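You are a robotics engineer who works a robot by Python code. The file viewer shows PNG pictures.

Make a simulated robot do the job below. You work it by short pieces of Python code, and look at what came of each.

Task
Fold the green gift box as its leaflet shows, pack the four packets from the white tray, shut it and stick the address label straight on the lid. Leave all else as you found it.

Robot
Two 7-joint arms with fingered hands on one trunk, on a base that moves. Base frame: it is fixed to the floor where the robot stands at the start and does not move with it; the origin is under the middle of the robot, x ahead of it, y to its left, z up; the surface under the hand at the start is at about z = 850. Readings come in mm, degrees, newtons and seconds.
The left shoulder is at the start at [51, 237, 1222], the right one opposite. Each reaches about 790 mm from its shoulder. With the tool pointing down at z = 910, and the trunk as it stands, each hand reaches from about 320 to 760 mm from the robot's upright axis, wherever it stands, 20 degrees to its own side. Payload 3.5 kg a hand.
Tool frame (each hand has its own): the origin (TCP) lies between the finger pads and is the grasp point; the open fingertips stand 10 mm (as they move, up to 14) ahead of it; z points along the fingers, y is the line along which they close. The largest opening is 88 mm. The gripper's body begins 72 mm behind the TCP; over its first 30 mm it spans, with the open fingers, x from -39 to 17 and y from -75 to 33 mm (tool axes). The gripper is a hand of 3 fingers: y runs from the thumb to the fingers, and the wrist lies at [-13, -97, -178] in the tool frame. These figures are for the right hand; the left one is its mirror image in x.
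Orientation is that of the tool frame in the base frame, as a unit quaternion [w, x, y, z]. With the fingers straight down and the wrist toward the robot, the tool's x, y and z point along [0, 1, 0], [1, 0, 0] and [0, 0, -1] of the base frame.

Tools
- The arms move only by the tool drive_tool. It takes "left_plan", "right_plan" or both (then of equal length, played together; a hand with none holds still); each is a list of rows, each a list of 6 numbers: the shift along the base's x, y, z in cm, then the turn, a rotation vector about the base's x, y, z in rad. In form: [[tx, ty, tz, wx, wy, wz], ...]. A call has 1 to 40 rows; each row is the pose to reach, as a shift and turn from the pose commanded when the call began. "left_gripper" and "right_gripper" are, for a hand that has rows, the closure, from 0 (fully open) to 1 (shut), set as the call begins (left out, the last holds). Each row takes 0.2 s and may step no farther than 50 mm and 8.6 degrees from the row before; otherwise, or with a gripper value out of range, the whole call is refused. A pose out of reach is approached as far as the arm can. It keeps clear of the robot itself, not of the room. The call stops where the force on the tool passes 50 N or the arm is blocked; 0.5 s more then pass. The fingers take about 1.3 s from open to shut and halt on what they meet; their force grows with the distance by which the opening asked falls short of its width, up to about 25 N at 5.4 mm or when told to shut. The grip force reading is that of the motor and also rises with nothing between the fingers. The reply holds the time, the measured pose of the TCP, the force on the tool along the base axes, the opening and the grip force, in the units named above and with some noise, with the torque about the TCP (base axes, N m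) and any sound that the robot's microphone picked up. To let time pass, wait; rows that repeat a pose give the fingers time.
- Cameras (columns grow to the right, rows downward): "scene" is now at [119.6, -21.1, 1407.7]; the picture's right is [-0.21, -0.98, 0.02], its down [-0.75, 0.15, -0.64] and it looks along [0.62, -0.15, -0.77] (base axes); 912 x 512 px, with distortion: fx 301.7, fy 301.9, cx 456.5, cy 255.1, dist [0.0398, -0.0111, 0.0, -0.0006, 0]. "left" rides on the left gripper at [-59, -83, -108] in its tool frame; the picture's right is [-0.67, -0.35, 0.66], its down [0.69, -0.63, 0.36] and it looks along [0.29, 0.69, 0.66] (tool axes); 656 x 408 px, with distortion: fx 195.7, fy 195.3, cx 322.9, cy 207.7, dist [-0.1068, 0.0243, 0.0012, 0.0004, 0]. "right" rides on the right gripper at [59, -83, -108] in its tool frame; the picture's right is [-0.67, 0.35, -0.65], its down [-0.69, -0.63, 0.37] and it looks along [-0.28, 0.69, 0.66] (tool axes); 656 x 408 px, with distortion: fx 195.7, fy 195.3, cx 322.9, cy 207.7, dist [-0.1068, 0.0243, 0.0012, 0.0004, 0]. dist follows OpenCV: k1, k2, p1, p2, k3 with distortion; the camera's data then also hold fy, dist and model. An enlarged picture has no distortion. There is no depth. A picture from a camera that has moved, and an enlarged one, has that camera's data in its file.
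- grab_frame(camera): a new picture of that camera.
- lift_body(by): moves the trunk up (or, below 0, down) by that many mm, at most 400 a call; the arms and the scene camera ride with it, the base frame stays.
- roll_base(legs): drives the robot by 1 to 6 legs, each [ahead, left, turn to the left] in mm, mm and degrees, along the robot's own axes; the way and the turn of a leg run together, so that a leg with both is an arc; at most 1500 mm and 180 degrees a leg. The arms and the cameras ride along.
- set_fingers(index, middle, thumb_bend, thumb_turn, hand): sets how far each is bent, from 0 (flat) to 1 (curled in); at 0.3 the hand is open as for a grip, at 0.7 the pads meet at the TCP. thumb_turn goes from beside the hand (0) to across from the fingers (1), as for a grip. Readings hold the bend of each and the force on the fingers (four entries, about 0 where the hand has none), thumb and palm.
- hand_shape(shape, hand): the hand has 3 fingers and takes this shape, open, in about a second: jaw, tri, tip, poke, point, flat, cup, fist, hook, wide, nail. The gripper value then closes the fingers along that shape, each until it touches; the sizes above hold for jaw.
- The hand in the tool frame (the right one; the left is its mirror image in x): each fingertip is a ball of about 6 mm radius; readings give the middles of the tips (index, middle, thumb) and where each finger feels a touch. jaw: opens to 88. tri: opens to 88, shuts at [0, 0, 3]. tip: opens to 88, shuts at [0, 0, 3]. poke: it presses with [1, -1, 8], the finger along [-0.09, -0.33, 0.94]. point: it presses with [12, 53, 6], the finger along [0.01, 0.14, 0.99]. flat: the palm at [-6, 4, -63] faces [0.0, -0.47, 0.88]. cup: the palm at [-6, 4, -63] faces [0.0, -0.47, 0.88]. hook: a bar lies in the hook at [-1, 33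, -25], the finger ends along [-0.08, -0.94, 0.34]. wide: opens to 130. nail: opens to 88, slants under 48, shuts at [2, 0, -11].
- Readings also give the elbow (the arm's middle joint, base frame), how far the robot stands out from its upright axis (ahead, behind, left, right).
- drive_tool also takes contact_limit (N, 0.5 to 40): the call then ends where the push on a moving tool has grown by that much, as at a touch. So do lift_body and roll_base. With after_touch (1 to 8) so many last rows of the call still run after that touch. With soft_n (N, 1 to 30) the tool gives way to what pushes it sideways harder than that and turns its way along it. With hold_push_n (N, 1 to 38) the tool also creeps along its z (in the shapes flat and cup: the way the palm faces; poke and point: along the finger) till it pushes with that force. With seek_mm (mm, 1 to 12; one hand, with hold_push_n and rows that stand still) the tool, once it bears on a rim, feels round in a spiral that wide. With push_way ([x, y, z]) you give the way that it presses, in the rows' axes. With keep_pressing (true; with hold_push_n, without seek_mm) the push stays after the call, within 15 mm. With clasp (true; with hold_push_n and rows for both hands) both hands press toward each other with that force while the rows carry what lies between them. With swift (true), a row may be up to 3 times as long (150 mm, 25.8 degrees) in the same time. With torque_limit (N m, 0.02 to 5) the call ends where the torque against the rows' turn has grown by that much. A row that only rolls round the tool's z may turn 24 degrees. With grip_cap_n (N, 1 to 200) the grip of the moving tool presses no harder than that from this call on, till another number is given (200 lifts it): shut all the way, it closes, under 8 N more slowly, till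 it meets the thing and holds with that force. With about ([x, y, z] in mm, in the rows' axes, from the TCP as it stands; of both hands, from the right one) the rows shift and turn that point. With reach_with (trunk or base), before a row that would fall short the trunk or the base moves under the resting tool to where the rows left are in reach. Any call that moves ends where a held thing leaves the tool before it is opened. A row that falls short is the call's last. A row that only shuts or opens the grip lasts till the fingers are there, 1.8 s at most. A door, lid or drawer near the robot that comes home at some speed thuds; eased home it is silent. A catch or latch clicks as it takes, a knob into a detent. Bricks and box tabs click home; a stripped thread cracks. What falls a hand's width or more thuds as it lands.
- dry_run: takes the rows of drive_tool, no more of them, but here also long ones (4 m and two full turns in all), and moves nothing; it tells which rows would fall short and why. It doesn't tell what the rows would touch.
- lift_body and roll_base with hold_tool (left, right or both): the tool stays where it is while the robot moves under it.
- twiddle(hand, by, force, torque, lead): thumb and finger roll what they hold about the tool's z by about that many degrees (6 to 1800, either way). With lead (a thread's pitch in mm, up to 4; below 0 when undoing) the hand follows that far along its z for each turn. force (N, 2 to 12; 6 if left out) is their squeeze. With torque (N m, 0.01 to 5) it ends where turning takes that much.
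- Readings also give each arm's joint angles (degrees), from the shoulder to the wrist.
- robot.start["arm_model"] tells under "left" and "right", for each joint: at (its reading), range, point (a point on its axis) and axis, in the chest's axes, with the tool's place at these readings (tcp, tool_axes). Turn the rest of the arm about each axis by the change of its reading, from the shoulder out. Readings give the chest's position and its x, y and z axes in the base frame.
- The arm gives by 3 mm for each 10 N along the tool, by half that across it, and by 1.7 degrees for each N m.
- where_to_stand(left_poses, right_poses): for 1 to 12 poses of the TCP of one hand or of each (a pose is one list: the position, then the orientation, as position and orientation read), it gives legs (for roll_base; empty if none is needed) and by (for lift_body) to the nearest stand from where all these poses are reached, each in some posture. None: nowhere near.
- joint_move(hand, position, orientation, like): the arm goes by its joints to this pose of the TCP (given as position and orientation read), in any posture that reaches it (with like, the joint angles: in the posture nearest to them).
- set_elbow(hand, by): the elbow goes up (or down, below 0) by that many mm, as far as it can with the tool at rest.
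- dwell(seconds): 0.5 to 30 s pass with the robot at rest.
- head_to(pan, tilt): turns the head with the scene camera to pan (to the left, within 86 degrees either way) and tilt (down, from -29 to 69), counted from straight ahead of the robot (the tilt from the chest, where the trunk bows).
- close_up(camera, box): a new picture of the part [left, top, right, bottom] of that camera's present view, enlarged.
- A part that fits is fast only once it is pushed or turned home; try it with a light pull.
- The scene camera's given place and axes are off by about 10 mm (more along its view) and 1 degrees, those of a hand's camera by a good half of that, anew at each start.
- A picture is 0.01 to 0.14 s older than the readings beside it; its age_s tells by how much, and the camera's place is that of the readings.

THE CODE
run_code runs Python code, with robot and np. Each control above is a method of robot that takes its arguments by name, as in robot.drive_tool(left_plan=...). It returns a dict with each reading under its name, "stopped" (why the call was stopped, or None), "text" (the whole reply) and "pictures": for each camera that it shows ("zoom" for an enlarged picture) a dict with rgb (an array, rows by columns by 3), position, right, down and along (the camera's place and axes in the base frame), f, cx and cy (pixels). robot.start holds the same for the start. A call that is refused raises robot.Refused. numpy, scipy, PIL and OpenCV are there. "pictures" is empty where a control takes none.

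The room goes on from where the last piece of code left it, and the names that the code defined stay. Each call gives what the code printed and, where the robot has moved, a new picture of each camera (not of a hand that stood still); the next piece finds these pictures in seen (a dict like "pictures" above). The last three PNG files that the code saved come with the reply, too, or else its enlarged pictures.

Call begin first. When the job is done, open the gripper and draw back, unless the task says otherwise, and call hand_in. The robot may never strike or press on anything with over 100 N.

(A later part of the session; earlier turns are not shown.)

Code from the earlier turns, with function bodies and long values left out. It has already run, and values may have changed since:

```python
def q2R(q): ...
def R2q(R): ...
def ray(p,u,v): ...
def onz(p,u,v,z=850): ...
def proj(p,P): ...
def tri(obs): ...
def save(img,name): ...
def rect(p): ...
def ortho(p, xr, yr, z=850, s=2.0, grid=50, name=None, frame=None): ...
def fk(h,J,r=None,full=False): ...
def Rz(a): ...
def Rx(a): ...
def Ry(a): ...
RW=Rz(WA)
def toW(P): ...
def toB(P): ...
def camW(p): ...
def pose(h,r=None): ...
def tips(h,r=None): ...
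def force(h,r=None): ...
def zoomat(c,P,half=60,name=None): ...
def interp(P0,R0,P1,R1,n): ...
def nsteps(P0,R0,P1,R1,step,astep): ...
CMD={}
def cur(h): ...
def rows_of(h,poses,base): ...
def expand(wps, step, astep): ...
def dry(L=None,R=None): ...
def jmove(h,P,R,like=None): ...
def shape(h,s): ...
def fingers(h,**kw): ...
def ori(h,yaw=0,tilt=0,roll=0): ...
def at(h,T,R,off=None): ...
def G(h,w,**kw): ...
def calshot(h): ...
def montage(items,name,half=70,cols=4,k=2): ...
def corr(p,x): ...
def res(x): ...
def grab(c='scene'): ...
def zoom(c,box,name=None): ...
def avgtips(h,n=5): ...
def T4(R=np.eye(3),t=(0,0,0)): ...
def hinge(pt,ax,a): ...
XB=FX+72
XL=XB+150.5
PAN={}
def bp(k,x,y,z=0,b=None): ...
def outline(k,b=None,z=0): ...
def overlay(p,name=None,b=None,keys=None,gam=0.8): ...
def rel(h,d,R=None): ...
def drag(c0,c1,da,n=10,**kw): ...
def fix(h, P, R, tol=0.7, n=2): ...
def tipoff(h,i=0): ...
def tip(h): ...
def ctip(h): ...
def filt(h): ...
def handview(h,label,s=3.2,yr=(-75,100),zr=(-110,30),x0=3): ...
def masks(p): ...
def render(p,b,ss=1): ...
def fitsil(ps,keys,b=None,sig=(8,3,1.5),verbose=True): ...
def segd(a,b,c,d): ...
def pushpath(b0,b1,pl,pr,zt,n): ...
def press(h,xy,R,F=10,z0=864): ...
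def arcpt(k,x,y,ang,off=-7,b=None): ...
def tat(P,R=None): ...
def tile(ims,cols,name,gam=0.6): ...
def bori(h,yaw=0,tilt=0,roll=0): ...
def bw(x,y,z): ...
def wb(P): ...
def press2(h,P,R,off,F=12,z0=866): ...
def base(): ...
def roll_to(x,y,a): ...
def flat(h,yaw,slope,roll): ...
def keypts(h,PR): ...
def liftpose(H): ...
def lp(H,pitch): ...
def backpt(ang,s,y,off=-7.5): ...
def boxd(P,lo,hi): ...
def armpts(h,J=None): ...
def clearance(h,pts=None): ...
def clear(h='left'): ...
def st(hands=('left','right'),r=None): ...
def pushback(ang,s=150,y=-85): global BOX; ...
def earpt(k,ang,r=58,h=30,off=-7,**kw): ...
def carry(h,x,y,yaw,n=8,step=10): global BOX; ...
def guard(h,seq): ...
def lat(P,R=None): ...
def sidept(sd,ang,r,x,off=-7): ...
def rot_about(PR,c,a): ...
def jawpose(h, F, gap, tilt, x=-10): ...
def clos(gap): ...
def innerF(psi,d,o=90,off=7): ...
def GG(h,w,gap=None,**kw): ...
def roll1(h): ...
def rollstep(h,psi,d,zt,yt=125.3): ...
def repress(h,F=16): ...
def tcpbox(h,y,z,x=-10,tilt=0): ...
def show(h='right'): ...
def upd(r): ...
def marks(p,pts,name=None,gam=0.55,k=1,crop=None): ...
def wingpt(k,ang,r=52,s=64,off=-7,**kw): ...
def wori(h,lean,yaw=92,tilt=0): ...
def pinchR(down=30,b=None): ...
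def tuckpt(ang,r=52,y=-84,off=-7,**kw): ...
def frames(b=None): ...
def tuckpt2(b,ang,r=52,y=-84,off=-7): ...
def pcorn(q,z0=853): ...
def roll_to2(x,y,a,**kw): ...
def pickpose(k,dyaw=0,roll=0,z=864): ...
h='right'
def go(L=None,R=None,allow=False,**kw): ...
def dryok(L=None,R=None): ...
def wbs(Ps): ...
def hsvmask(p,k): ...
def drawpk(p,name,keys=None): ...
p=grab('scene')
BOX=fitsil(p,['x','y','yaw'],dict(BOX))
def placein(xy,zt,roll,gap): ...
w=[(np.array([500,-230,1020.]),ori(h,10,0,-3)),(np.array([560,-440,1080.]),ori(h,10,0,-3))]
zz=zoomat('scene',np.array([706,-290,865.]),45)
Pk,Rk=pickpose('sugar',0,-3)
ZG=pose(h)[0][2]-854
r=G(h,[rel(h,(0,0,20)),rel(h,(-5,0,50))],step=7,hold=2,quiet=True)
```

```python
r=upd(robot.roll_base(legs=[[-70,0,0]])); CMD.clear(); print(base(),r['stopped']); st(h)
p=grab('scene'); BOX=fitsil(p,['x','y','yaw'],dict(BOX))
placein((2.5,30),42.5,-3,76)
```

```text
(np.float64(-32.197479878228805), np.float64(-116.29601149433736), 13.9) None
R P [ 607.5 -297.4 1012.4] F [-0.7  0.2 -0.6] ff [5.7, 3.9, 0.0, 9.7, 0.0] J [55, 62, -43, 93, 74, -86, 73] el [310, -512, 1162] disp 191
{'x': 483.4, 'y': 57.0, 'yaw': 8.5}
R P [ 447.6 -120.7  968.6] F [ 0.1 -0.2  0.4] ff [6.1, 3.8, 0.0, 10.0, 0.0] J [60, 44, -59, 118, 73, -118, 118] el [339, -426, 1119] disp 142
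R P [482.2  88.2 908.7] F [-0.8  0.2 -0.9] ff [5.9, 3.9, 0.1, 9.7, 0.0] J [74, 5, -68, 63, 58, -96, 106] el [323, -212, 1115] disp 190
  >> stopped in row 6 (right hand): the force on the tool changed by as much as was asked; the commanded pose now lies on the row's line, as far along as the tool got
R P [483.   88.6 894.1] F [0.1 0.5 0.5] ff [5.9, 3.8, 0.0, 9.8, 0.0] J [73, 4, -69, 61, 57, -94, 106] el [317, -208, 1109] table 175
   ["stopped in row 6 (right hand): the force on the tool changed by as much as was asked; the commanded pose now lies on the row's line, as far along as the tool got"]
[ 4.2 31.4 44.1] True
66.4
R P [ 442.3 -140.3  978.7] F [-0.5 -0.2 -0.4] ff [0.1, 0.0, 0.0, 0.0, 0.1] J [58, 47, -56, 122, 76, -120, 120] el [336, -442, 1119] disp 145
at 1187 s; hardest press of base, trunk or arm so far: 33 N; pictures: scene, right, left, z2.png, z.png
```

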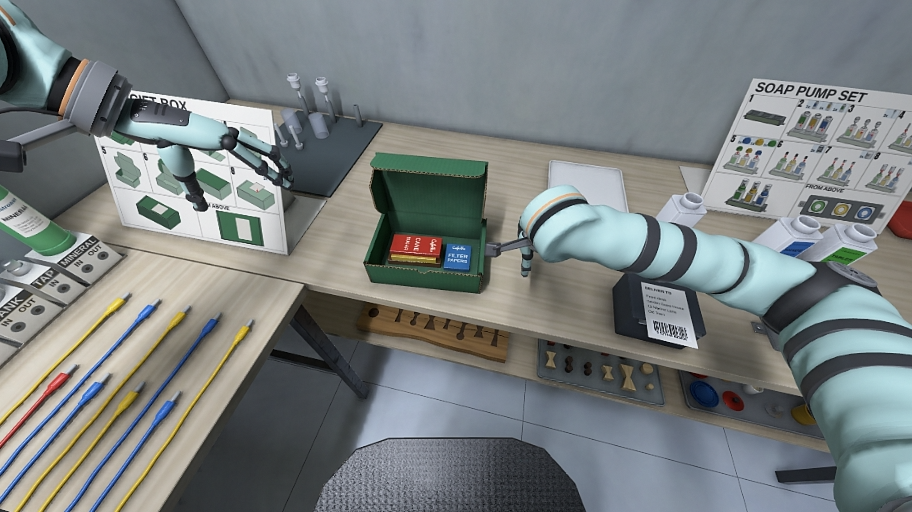

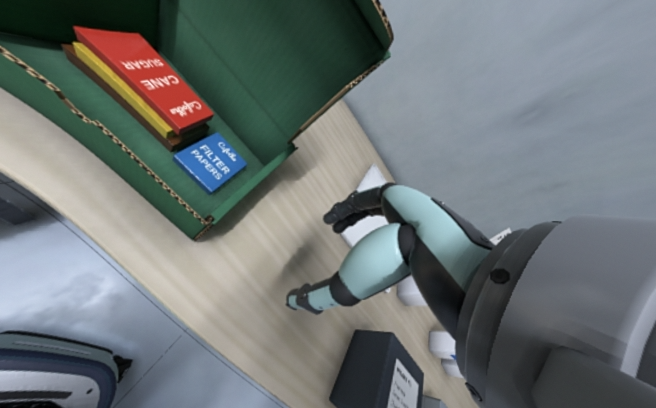

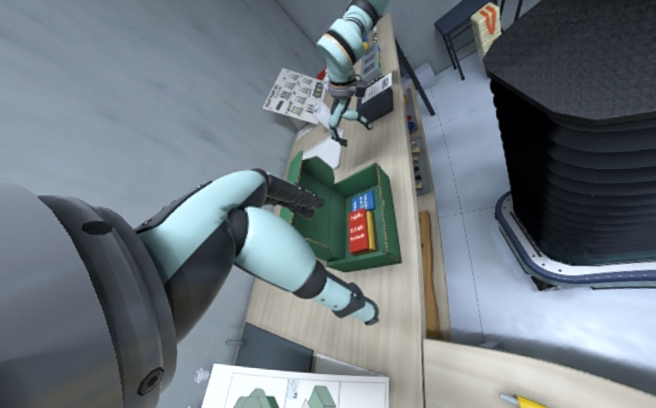

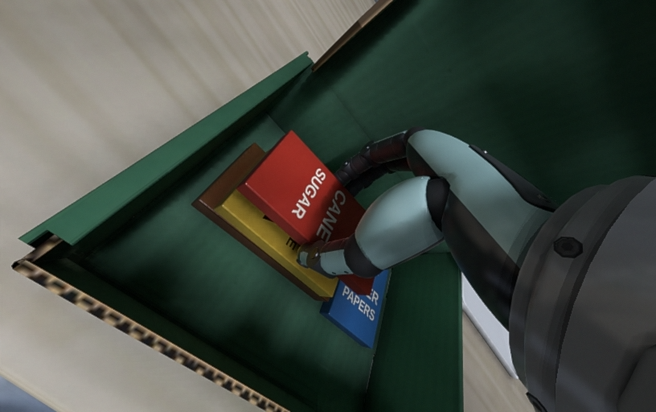

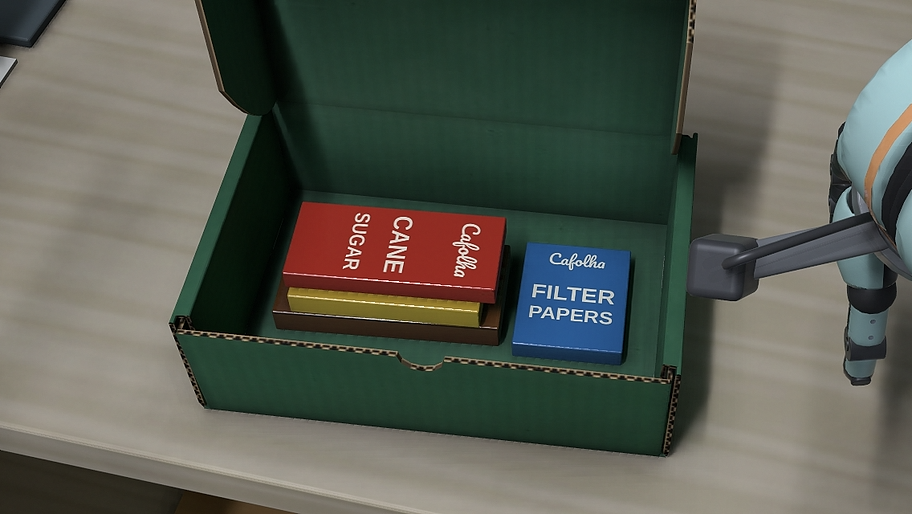

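```python
w=[(np.array([450,-220,1040.]),ori(h,25,0,-3)),(np.array([430,-290,1130.]),ori(h,80,0,-8))]
dryok(R=w); G(h,w,quiet=True); shape('right','point')
G('left',[(np.array([330,150,1170.]),ori('left',70,0))],quiet=True); st()
roll_to2(8,-22,8.5); st()
p=grab('scene'); BOX=fitsil(p,['x','y','yaw'],dict(BOX)); BOX=fitsil(p,['x','y','yaw','B','lid','tuck','wL','wR'],dict(BOX)); overlay(p,'ov.png')
zf=zoomat('scene',bw(-40,0,50),60,'z.png')
```

```text
right point [[12.4, 55.2, -1.4], [-7.5, -5.7, -44.6], [16.3, 28.3, -23.3]] [0.27, 0.96, 1.0, 0.63]
L P [ 328.1  154.5 1170.6] F [-0.3  0.8 -0.4] ff [0.0, 0.0, 0.0, 0.0, 0.1] J [69, 72, -36, 109, 144, -95, 1] el [84, 394, 1239] ltable 312
R P [ 429.4 -290.8 1131.3] F [ 0.3  0.3 -0.4] ff [0.1, 0.0, 0.1, 0.0, 0.0] J [39, 85, -14, 119, 130, -83, -1] el [228, -599, 1222] disp 294
base [  2.9 -26.4   8. ] None
L P [ 394.6  211.3 1169.8] F [-0.7  0.5  0.3] ff [0.0, 0.1, 0.1, 0.0, 0.0] J [69, 72, -36, 109, 144, -95, 1] el [176, 476, 1237] leaflet 290
R P [ 451.8 -242.7 1130.8] F [ 0.5  0.7 -0.2] ff [0.0, 0.0, 0.1, 0.0, 0.0] J [39, 85, -14, 119, 130, -83, -1] el [221, -528, 1223] disp 286
{'x': 482.4, 'y': 57.6, 'yaw': 7.0}
{'x': 482.7, 'y': 58.0, 'yaw': 7.1, 'B': 90.4, 'lid': 1.7, 'tuck': 72.1, 'wL': 93.7, 'wR': 93.3}
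at 1196 s; hardest press of base, trunk or arm so far: 33 N; pictures: scene, right, left, ov.png, z.png
```

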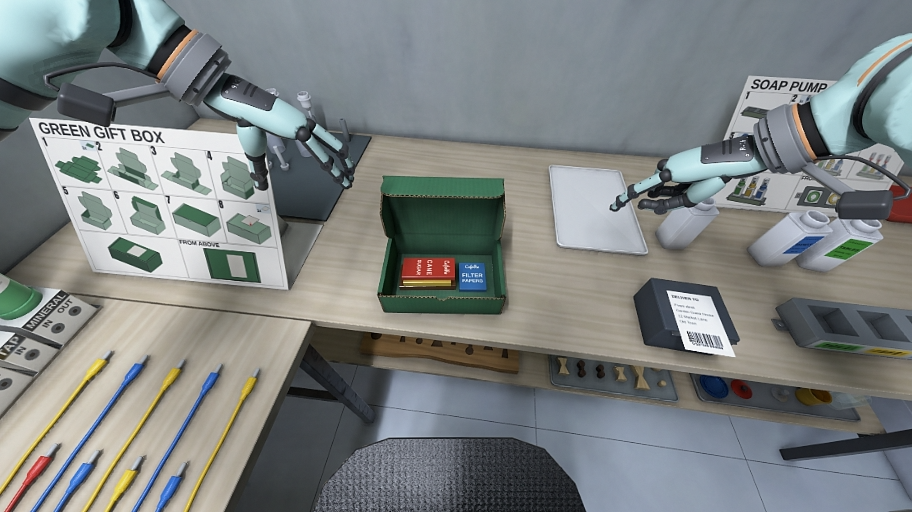

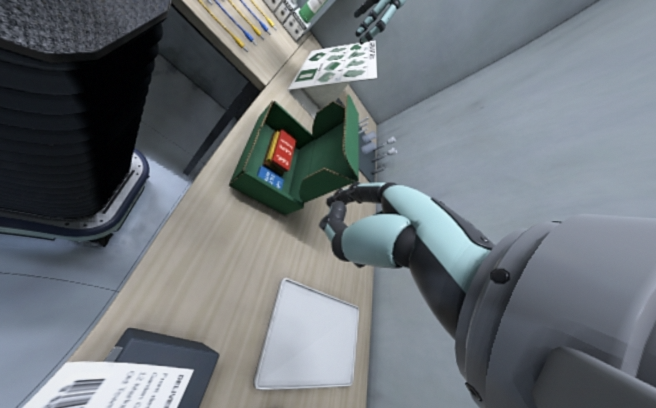

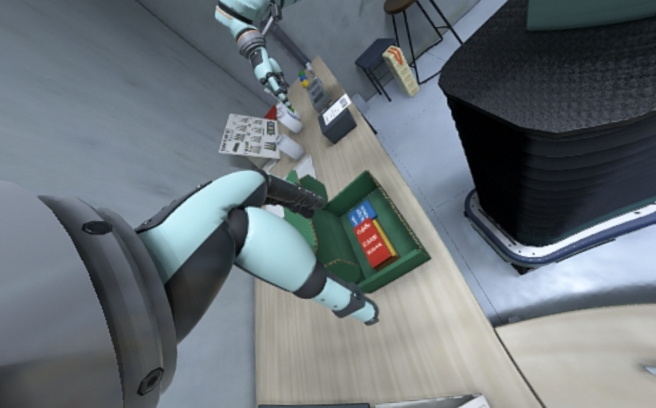

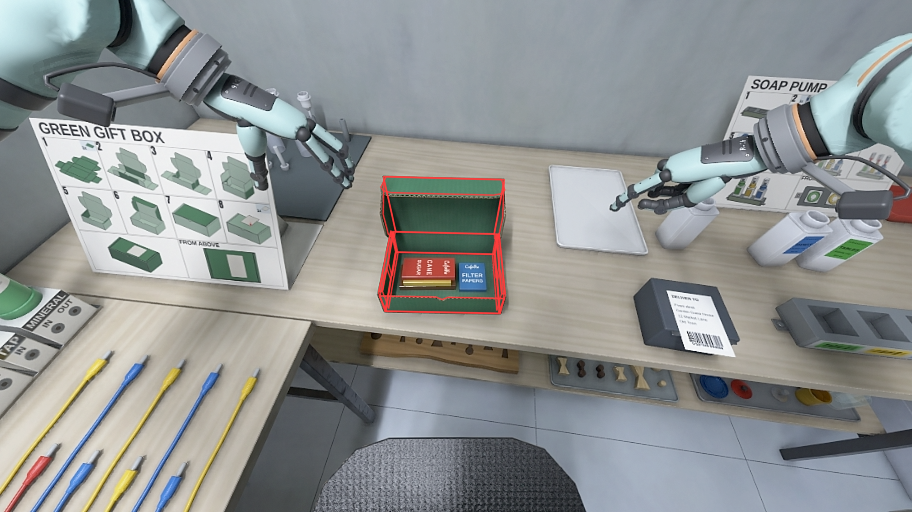

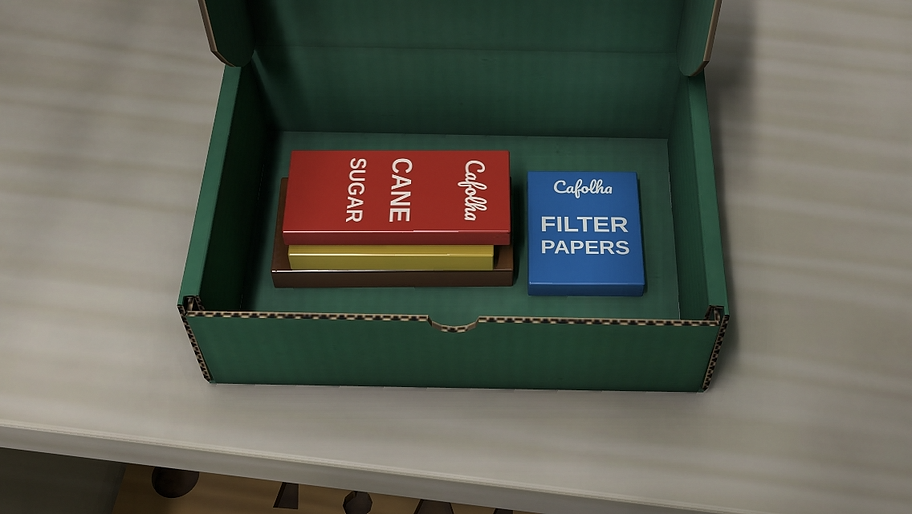

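```python
print(PAN['eFL'],PAN['F'])
h='right'
def tk(phi,th,r=30,B=None,y=-12,off=-7.0):
    bb=dict(BOX); bb.update(lid=phi,tuck=th); 
    if B is not None: bb['B']=B
    return bp('tuck',XL+r,y,off,bb)
def Rr_(lean): return wori('right',lean,90)
T0=tk(BOX['lid'],BOX['tuck'],31); print(wb(T0))
w=[at(h,T0+[0,-130,50],Rr_(-8)),at(h,T0+[0,0,35],Rr_(-8)),at(h,T0+[0,0,6],Rr_(-8))]
dry(R=w+[at(h,tk(f,84,28,93),Rr_(-8-f*0.2)) for f in (10,20,40)]+[at(h,tk(f,104,35,90),Rr_(-20)) for f in (55,65,75)])
Rl=wori('left',0,94); wl=[(bw(100,60,300),Rl),(bw(100,0,240),Rl),(bw(92,0,60),Rl)]
dry(L=wl); print([keypts('left',x) for x in wl])
G(h,w[:2],quiet=True); G(h,w[2:],step=8,quiet=True); st(h); print(wb(tip(h)))
```

```text
('F', (0, 115.5), (1, 0, 0), [(-80.5, 115.5), (-80.5, 183), (-84.5, 187), (-131.5, 187), (-144.5, 162), (-147.5, 115.5)]) ('floor', (-77.5, 0), (0, 1, 0), [(-77.5, -115.5), (-77.5, 115.5), (-150.0, 115.5), (-150.0, 11), (-140.0, 0), (-150.0, -11), (-150.0, -115.5)])
[ 43.6 -12.  238.6]
every row is in reach
right fingertips at the last pose, as now bent (base frame): [[597.0, 184.0, 928.0], [591.0, 125.0, 979.0], [583.0, 158.0, 948.0]]
every row is in reach
left fingertips at the last pose, as now bent (base frame): [[749.0, 124.0, 907.0], [762.0, 119.0, 906.0], [774.0, 219.0, 909.0]]
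[{'wrist': [582, 228, 1328], 'flange': [584, 186, 1262], 'cam': [511, 210, 1258]}, {'wrist': [590, 168, 1268], 'flange': [592, 126, 1202], 'cam': [518, 150, 1198]}, {'wrist': [582, 167, 1088], 'flange': [584, 125, 1022], 'cam': [511, 149, 1018]}]
R P [ 543.4    0.3 1097.1] F [-0.2  0.3  0. ] ff [0.1, 0.0, 0.1, 0.0, 0.0] J [74, 38, -42, 82, 118, -93, -11] el [381, -316, 1178] disp 195
[ 41.2 -12.7 245.5]
at 1200 s; hardest press of base, trunk or arm so far: 33 N; pictures: scene, right
```

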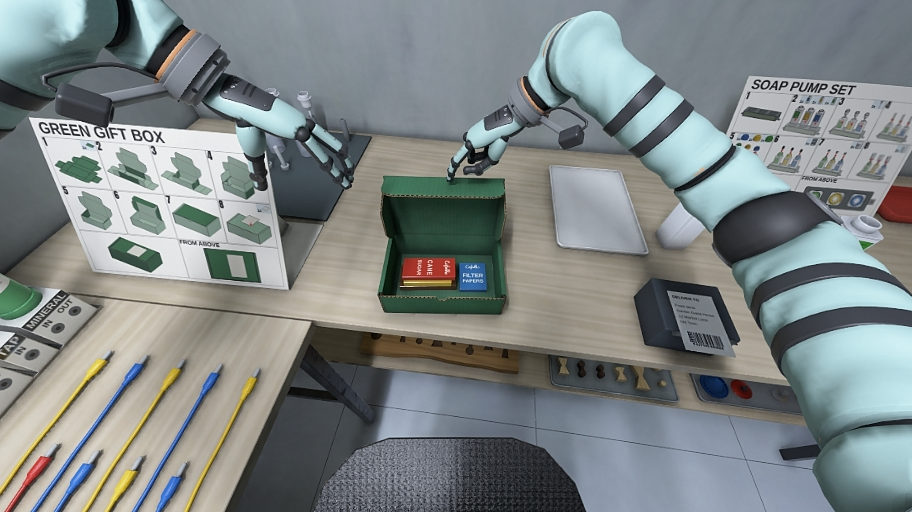

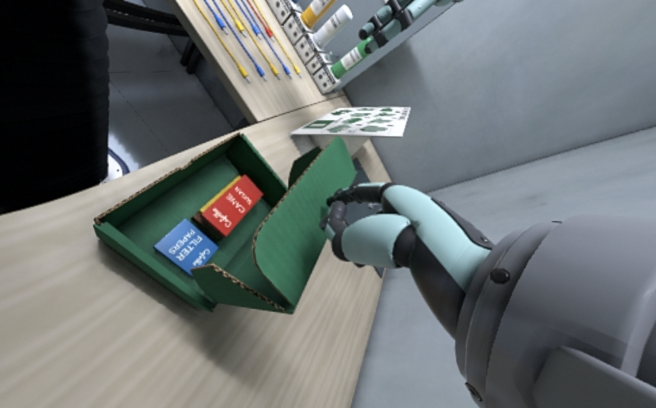

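```python
r=G(h,[at(h,tk(2,86,30,90.5),Rr_(-8))],step=3,hold=2,quiet=True); st(h); print(wb(tip(h)))
b=dict(BOX)
for f0,f1 in ((3,11),(13,23)):
    r=G(h,[at(h,tk(f,86,29-f*0.1,min(93.5,90.5+f*0.4)),Rr_(-8)) for f in np.arange(f0,f1+1,2)],step=7,hold=2,quiet=True); st(h)
    p=grab('scene'); b.update(lid=f1,tuck=85,B=93.5); b=fitsil(p,['x','y','yaw','lid','tuck'],b)
overlay(p,'ov.png',b);
```

```text
R P [ 542.     0.6 1083. ] F [-0.2 -0.4  2.3] ff [1.4, 0.0, 0.0, 0.1, 0.0] J [72, 37, -40, 83, 116, -93, -11] el [379, -315, 1166] disp 182
[ 39.7 -12.2 231.6]
R P [ 509.2   -3.5 1073.5] F [0.5 0.  1.9] ff [1.9, 0.0, 0.0, 0.0, 0.0] J [68, 40, -41, 93, 114, -91, -6] el [370, -337, 1154] disp 170
{'x': 482.2, 'y': 57.9, 'yaw': 7.4, 'lid': 8.1, 'tuck': 83.6}
R P [ 481.2   -5.3 1055.8] F [ 0.2 -0.1  2.1] ff [1.9, 0.1, 0.0, 0.0, 0.0] J [64, 42, -42, 101, 111, -89, -3] el [361, -350, 1142] disp 158
{'x': 482.8, 'y': 58.3, 'yaw': 7.6, 'lid': 15.0, 'tuck': 84.9}
at 1205 s; hardest press of base, trunk or arm so far: 33 N; pictures: scene, right, ov.png
```

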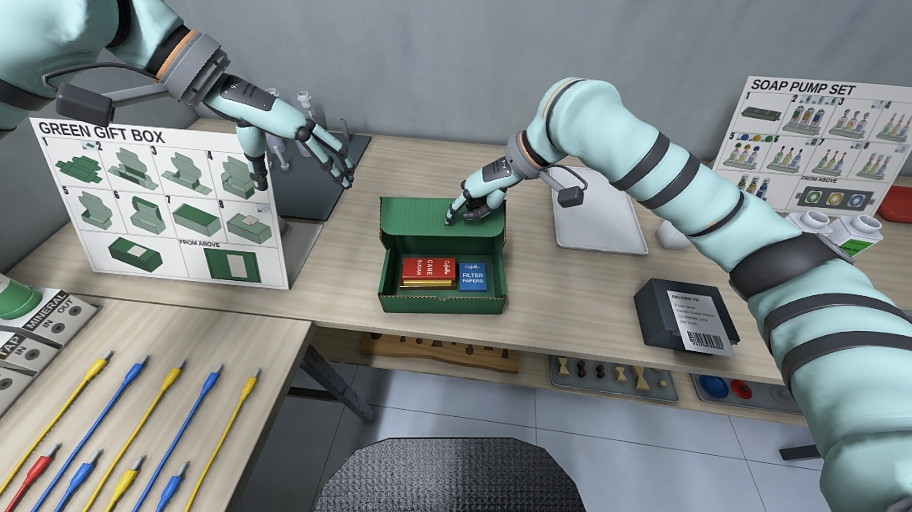

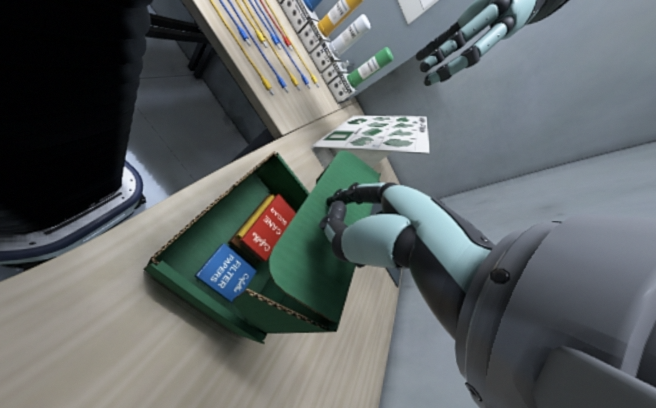

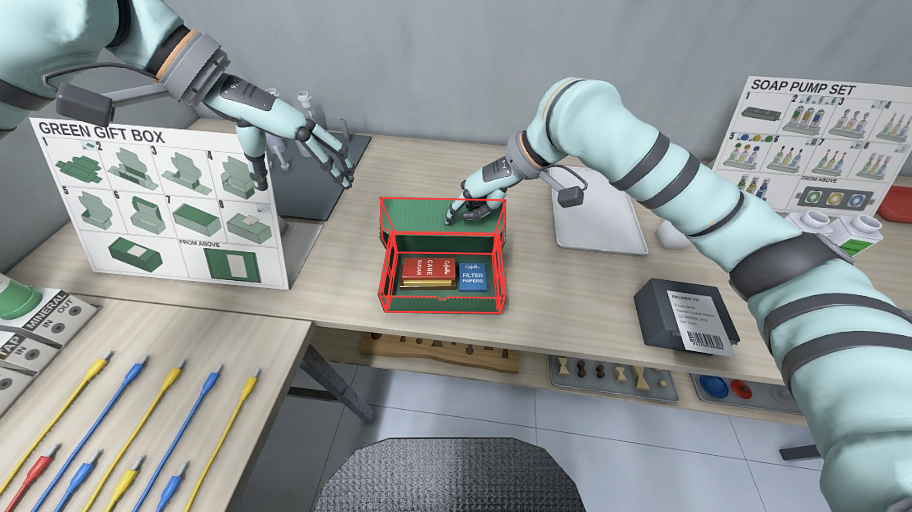

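```python
G(h,[rel(h,(12,1,12)),rel(h,(35,4,32)),rel(h,(45,5,48))],step=6,hold=1,quiet=True); st(h)
p=grab('scene'); b.update(lid=4,tuck=75,B=91); b=fitsil(p,['x','y','yaw','lid','tuck','B'],b); BOX=dict(b)
T0=tk(b['lid'],b['tuck'],24)
G(h,[at(h,T0+[0,0,14],Rr_(-8))],step=10,quiet=True)
G(h,[at(h,T0+[0,0,-3],Rr_(-8))],step=3,hold=2,quiet=True); st(h)
def mf(h_,r): return np.array(r[h_+'_mean force'])@RW
for i in range(6):
    r=G(h,[rel(h,(-1.5,-0.2,-2))],step=3,hold=2,quiet=True); f=mf(h,r); print(np.round(f,1),np.round(wb(tip(h)),1))
    if f[2]>5.5: break
p=grab('scene'); b.update(lid=8,tuck=90,B=92); b=fitsil(p,['lid','tuck'],b); overlay(p,'ov.png',b)
def ontuck(b,P):
    q=np.linalg.inv(frames(b)['tuck'])@np.r_[P,1]; return np.round([q[0]-XL,q[1],q[2]],1)
print(ontuck(b,tip(h)))
```

```text
R P [ 527.4   -1.3 1102.6] F [ 0.1  0.1 -0.2] ff [0.0, 0.0, 0.0, 0.0, 0.0] J [73, 39, -41, 88, 118, -93, -7] el [380, -325, 1177] disp 194
{'x': 482.5, 'y': 57.9, 'yaw': 7.4, 'lid': 0.9, 'tuck': 76.3, 'B': 93.9}
R P [ 538.1   -0.6 1083.4] F [-0.1  0.1  1.4] ff [1.4, 0.0, 0.0, 0.1, 0.1] J [72, 38, -41, 84, 116, -92, -11] el [378, -319, 1167] disp 184
[-0.3 -0.3  1.7] [ 36.7 -11.6 230.2]
[-0.2  0.3  2.5] [ 34.7 -12.2 229.2]
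[-0.4  0.2  2.9] [ 32.  -10.9 226.5]
[-0.3  0.2  3.7] [ 30.8 -11.7 224.6]
[-0.7 -0.8  4.8] [ 29.7 -11.1 222.5]
[-0.9 -1.7  5.7] [ 27.6 -11.3 221.6]
{'lid': 7.4, 'tuck': 90.0}
[ 22.5 -11.3  -3.9]
at 1216 s; hardest press of base, trunk or arm so far: 33 N; pictures: scene, right, ov.png
```

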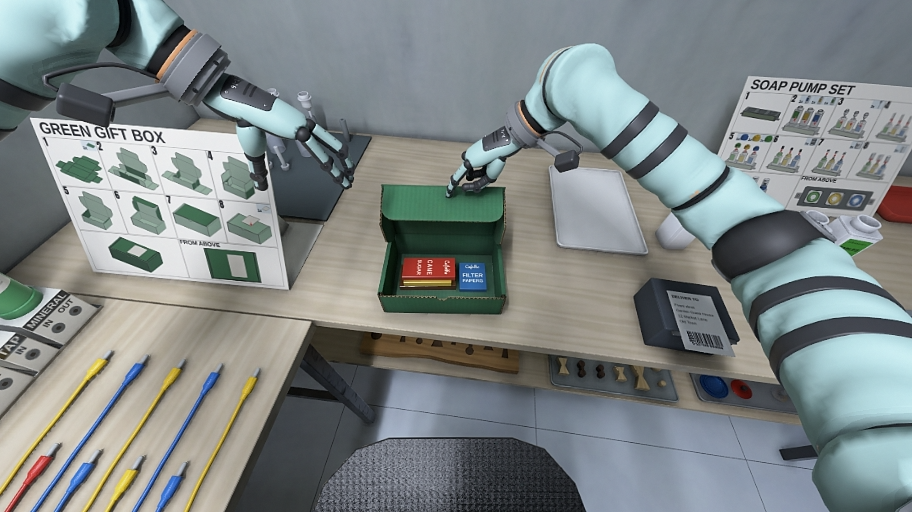

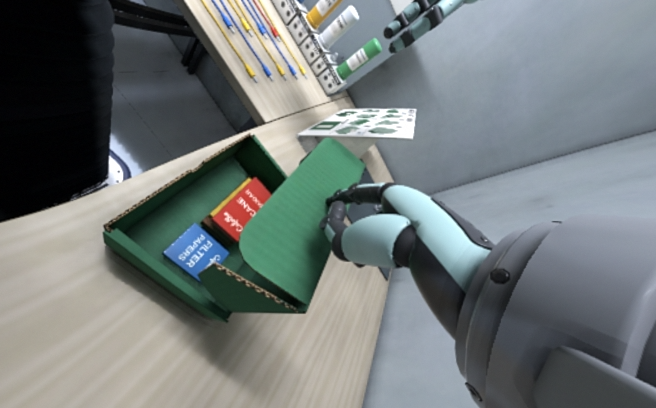

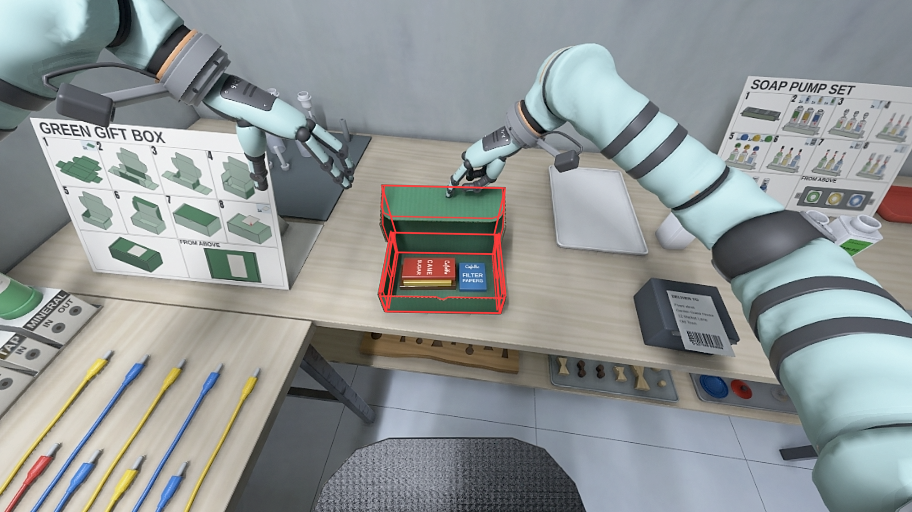

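```python
def ctipb(): 
    P,R=cur('right'); return wb(P+R@tipoff('right'))
def arc(dphi,dr=0,lean0=None,lean1=None,Hx=73.5,Hz=73.5,n=None,step=6):
    q=ctipb(); v=np.array([q[0]-Hx,q[2]-Hz]); a0=np.degrees(np.arctan2(-v[0],v[1])); r0=np.linalg.norm(v)
    n=n or max(2,int(abs(dphi)/2)); w=[]
    for i in range(1,n+1):
        a=np.radians(a0+dphi*i/n); rr=r0+dr*i/n
        R=cur('right')[1] if lean0 is None else Rr_(lean0+(lean1-lean0)*i/n)
        w.append(at('right',bw(Hx-rr*np.sin(a),q[1],Hz+rr*np.cos(a)),R))
    r=G('right',w,step=step,hold=2,quiet=True); f=mf('right',r)@Rz(BOX['yaw']); t=wb(tip('right'))
    print('a %.1f r %.1f'%(a0+dphi,r0+dr),'F',np.round(f,1),'tip',np.round(t,1),'M %.2f'%((f[2]*(Hx-t[0])+f[0]*(t[2]-Hz))/1000))
    return f
for k in range(2):
    arc(12,0.5,-8-k*2,-10-k*2)
    p=grab('scene'); b.update(lid=b['lid']+12,B=93.5); b=fitsil(p,['x','y','yaw','lid','tuck'],b); print(ontuck(b,tip(h)))
overlay(p,'ov.png',b);
```

```text
a 29.3 r 152.3 F [-0.6 -0.1  4.4] tip [ -2.6 -11.4 209.6] M 0.26
{'x': 482.6, 'y': 57.9, 'yaw': 7.4, 'lid': 17.1, 'tuck': 90.9}
[ 22.8 -11.4  -4.5]
a 41.3 r 152.8 F [-1.6 -0.7  4.9] tip [-29.9 -11.2 191.1] M 0.31
{'x': 482.7, 'y': 58.1, 'yaw': 7.5, 'lid': 28.5, 'tuck': 90.9}
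[ 24.9 -11.3  -5. ]
at 1219 s; hardest press of base, trunk or arm so far: 33 N; pictures: scene, right, ov.png
```

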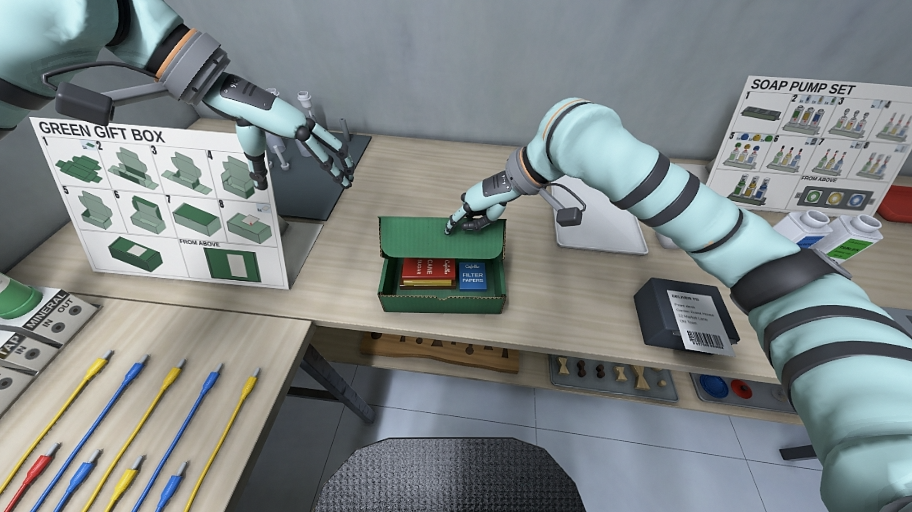

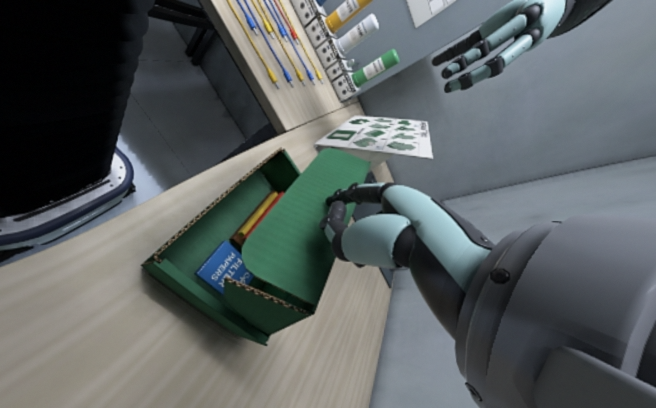

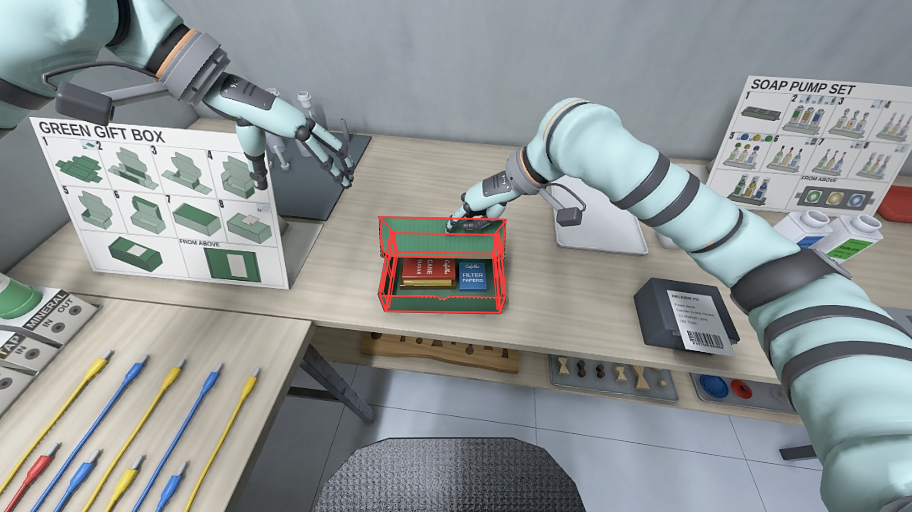

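```python
BOX.update(x=b['x'],y=b['y'],yaw=b['yaw'])
Rl=wori('left',2,87); wl=[(bw(60,130,300),Rl),(bw(112,30,250),Rl),(bw(104,-8,130),Rl),(bw(100,-8,58),Rl)]
dryok(L=wl)
G('left',wl[:2],lg=0.0,quiet=True); st('left')
G('left',wl[2:],step=15,quiet=True); st('left')
G('left',[(bw(88.5,-8,58),Rl)],step=4,hold=2,quiet=True); st(); print(wbs(tips('left')))
```

```text
L P [ 589.3  102.8 1101.9] F [-0.6  0.7  0.1] ff [0.0, 0.0, 0.0, 0.0, 0.0] J [87, 27, -47, 45, 132, -102, -22] el [319, 284, 1221] leaflet 192
L P [585.9  62.2 906. ] F [ 0.1  0.9 -0.4] ff [0.0, 0.0, 0.0, 0.0, 0.0] J [72, 14, -47, 34, 115, -82, -43] el [307, 238, 1126] leaflet 160
L P [572.1  60.1 906.4] F [0.4 0.3 0.1] ff [0.1, 0.0, 0.0, 0.0, 0.1] J [70, 18, -52, 43, 116, -79, -38] el [305, 259, 1124] leaflet 156
R P [ 474.3   -8.  1042.3] F [-1.9  0.5  3.7] ff [4.2, 0.1, 0.1, 0.1, 0.1] J [61, 42, -41, 106, 105, -86, -4] el [353, -355, 1126] disp 145
[[ 86.5 -58.2  53.8]
 [100.3 -59.6  51.9]
 [ 86.8  40.3  55.8]]
at 1226 s; hardest press of base, trunk or arm so far: 33 N; pictures: scene, right, left
```

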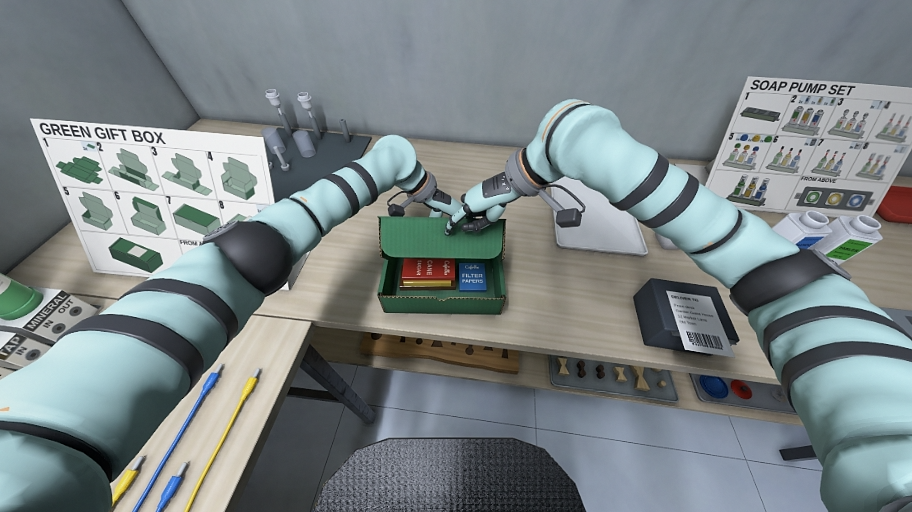

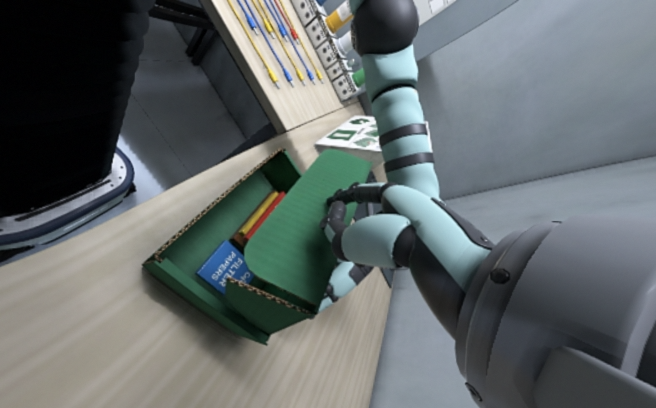

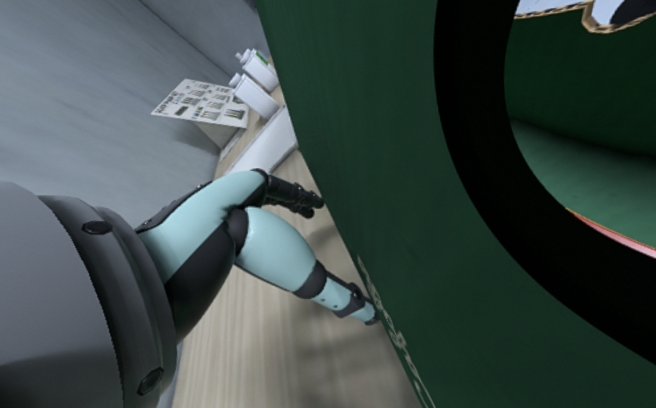

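```python
def fitlid(name='ov.png',keys=('lid','tuck')):
    global b
    p=grab('scene'); b=fitsil(p,list(keys),b)
    print('tip on tuck',ontuck(b,tip('right')),'tuck edge',np.round(wb(bp('tuck',XL+65,0,0,b)),1),'crease',np.round(wb(bp('tuck',XL,0,0,b)),1))
    if name: overlay(p,name,b)
    return p
arc(9,-2.5,-12,-14); print(np.round(force('left'),1))
arc(9,-3,-14,-16); print(np.round(force('left'),1))
b.update(lid=50,tuck=98,B=91); fitlid()
zoomat('scene',bw(-40,0,100),65,'z.png');
```

```text
a 50.4 r 150.5 F [-1.4  0.2  2.7] tip [-42.9 -13.6 170.2] M 0.18
[ 0.4 -0.3 -0.1]
a 59.4 r 147.5 F [-1.1  0.1  2.3] tip [-52.6 -12.8 151.4] M 0.21
[ 0.8 -0.1  0.5]
{'lid': 34.7, 'tuck': 98.0}
tip on tuck [ 59.9 -12.8   3.3] tuck edge [-58.6   0.  150.4] crease [-11.5   0.  195.2]
at 1229 s; hardest press of base, trunk or arm so far: 33 N; pictures: scene, right, ov.png, z.png
```

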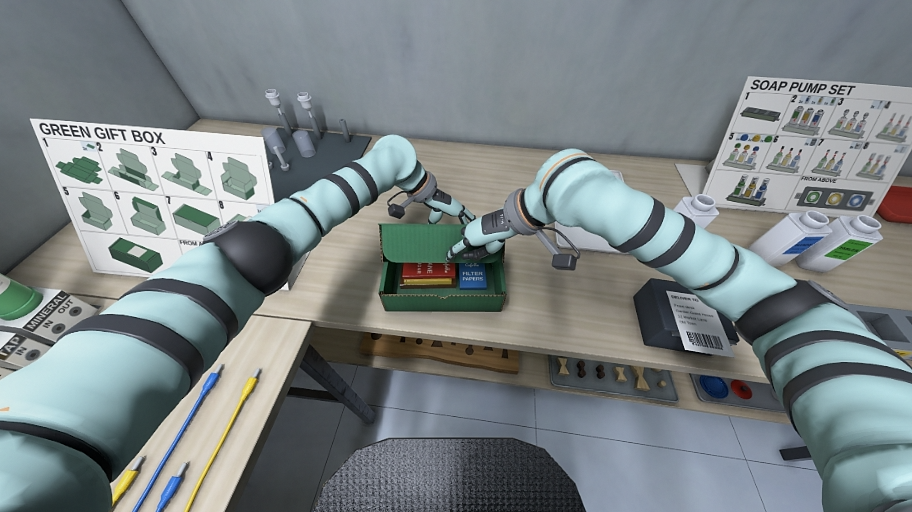

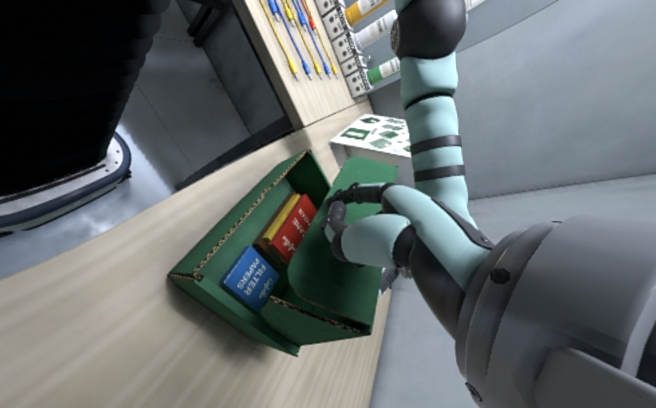

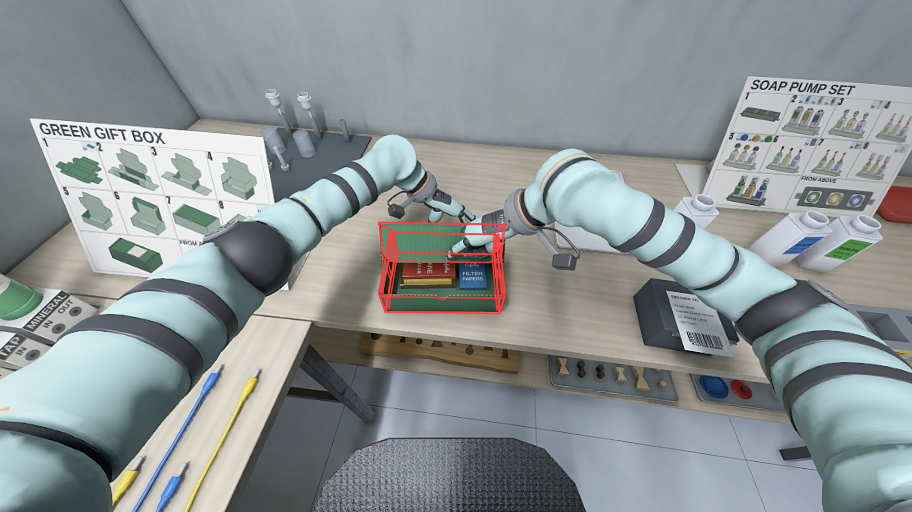

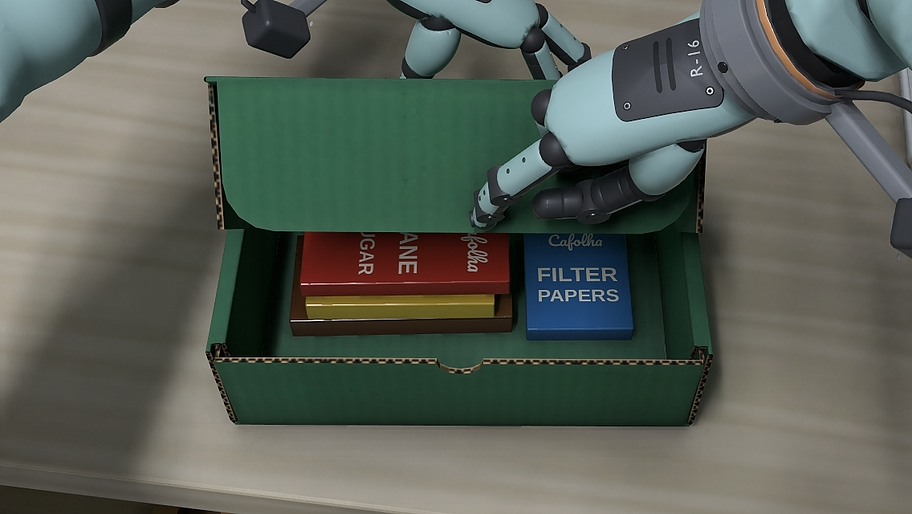

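```python
b.update(lid=36,tuck=102,B=92); p=fitlid(None,('x','y','yaw','lid','tuck'))
BOX.update(x=b['x'],y=b['y'],yaw=b['yaw']); print(wb(tip('right')))
def lidpose(phi,r=75,off=-7.0,lean=8,B=92,y=-8):
    bb=dict(BOX); bb.update(lid=phi-(B-90),B=B); R=wori('left',lean,87)
    return at('left',bp('lid',XB+r,y,off,bb),R,(-2.5,0,1.5))
phi=b['lid']+b['B']-90; print(phi)
w=[(bw(100,-8,75),wori('left',4,87)),(bw(85,-8,150),wori('left',8,87)),lidpose(phi,off=-22)]
dryok(L=w+[lidpose(f,lean=8-(f-38)*0.2) for f in (45,60,75,90)]); print([np.round(wb(np.array(v))) for v in keypts('left',w[-1]).values()])
G('left',w,step=12,quiet=True); st()
G('left',[lidpose(phi,off=-9)],step=4,hold=2,quiet=True); st(); print(wbs(tips('left')))
fitlid();
```

```text
{'x': 485.5, 'y': 58.1, 'yaw': 8.3, 'lid': 34.1, 'tuck': 101.9}
tip on tuck [ 59.9 -11.7  -2.3] tuck edge [-54.4  -1.1 146.1] crease [-11.   -0.5 194.5]
[-55.6 -11.7 151.4]
36.14840116622457
[array([ 84.,  90., 323.]), array([ 77.,  47., 257.]), array([  4.,  72., 263.])]
L P [536.   55.8 996.9] F [ 0.   1.  -0.7] ff [0.0, 0.0, 0.0, 0.0, 0.1] J [73, 26, -50, 62, 123, -90, -16] el [303, 298, 1148] leaflet 173
R P [ 450.7  -11.5 1004.7] F [-0.8 -1.9  2. ] ff [2.0, 0.0, 0.0, 0.1, 0.0] J [53, 42, -43, 114, 93, -82, -3] el [335, -372, 1097] disp 121
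L P [525.2  55.4 990.1] F [ 0.2 -0.3  0.4] ff [0.0, 0.1, 0.0, 0.0, 0.1] J [71, 28, -50, 66, 122, -89, -15] el [298, 308, 1139] leaflet 172
R P [ 450.8  -11.6 1004.7] F [-0.7 -0.5  1.8] ff [2.1, 0.0, 0.1, 0.0, 0.1] J [53, 42, -43, 114, 93, -82, -3] el [335, -372, 1097] disp 121
[[ 36.  -56.8 137.6]
 [ 49.6 -58.2 134.2]
 [ 36.7  41.6 139.9]]
{'lid': 34.0, 'tuck': 102.0}
tip on tuck [ 60.3 -11.7  -2.3] tuck edge [-57.    0.  146.4] crease [-13.5   0.  194.7]
at 1233 s; hardest press of base, trunk or arm so far: 33 N; pictures: scene, right, left, ov.png
```

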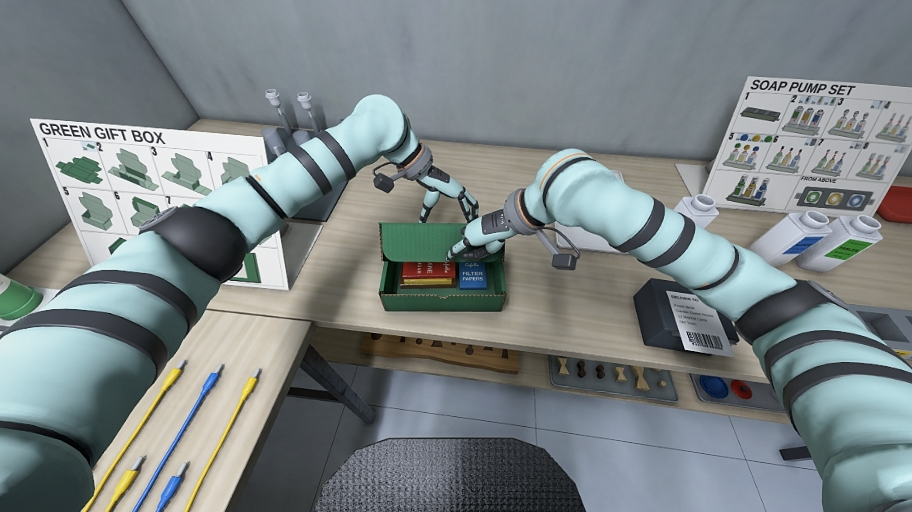

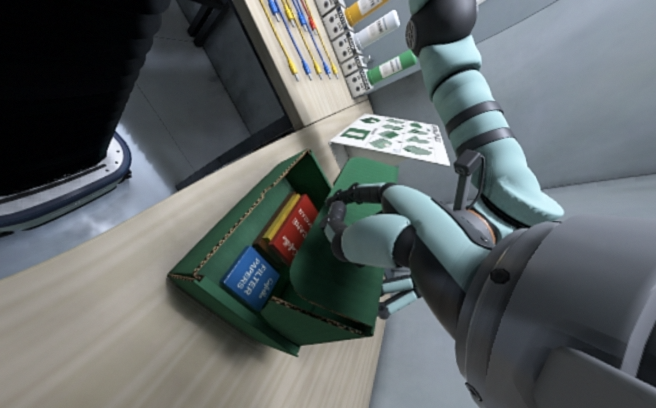

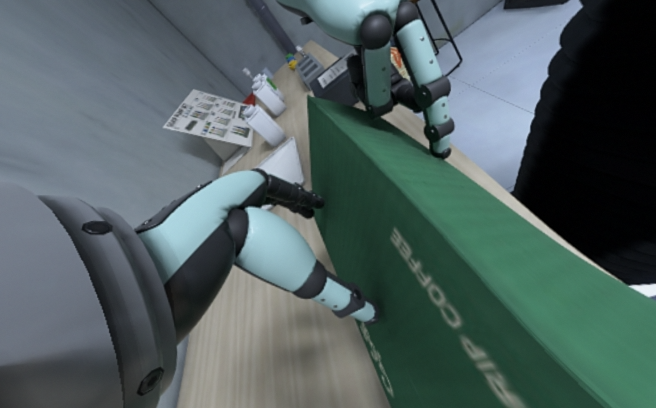

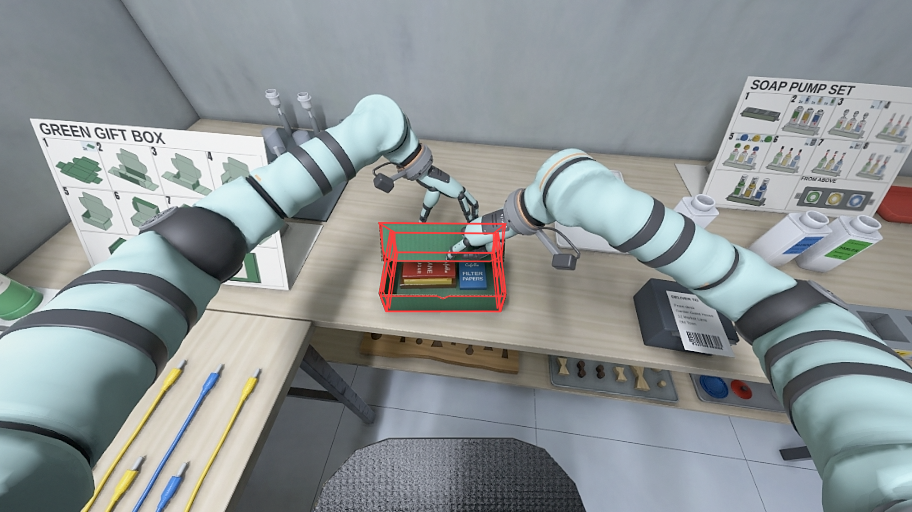

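```python
def fb(h_,r): return np.round(mf(h_,r)@Rz(BOX['yaw']),1)
def both(fs,ths,rs,B=92,rl=74,offl=-6,offr=-5,step=5):
    wl=[lidpose(f,r=rl,off=offl,lean=8-(f-38)*0.2,B=B) for f in fs]
    wr=[at('right',tk(f-(B-90),t,r_,B,off=offr),Rr_(-16-(f-36)*0.15)) for f,t,r_ in zip(fs,ths,rs)]
    r=go(L=wl,R=wr,step=step,hold=2,quiet=True); print('L',fb('left',r),r['left_finger forces'][:4],'R',fb('right',r),np.round(wb(tip('right')),1)); return r
both([38,40,42,44,46],[100]*5,[57,55,53,51,50]); b.update(lid=44,tuck=100); fitlid(None,('x','y','yaw','lid'))
both([48,50,52,54,56],[101]*5,[49,48,48,48,48]); b.update(lid=54,tuck=101); fitlid(keys=('x','y','yaw','lid'))
zoomat('scene',bw(-40,0,100),65,'z.png');
```

```text
L [3.4 0.1 2. ] [2.0, 0.0, 0.0, 0.1] R [-2.1  0.8  0.4] [-67.9 -13.1 140.9]
{'x': 486.2, 'y': 57.6, 'yaw': 8.1, 'lid': 42.7}
tip on tuck [ 53.7 -12.8  -8.1] tuck edge [-67.8  -0.4 127. ] crease [-30.2  -0.5 180. ]
L [ 1.8 -0.8  4.3] [4.6, 0.0, 0.0, 0.1] R [-4.   1.3  0.7] [-75.3 -12.2 116.5]
{'x': 486.4, 'y': 57.6, 'yaw': 8.2, 'lid': 54.0}
tip on tuck [ 47.7 -11.8  -8.3] tuck edge [-74.4  -0.4  97.3] crease [-49.   -0.5 157.1]
at 1238 s; hardest press of base, trunk or arm so far: 33 N; pictures: scene, right, left, ov.png, z.png
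```

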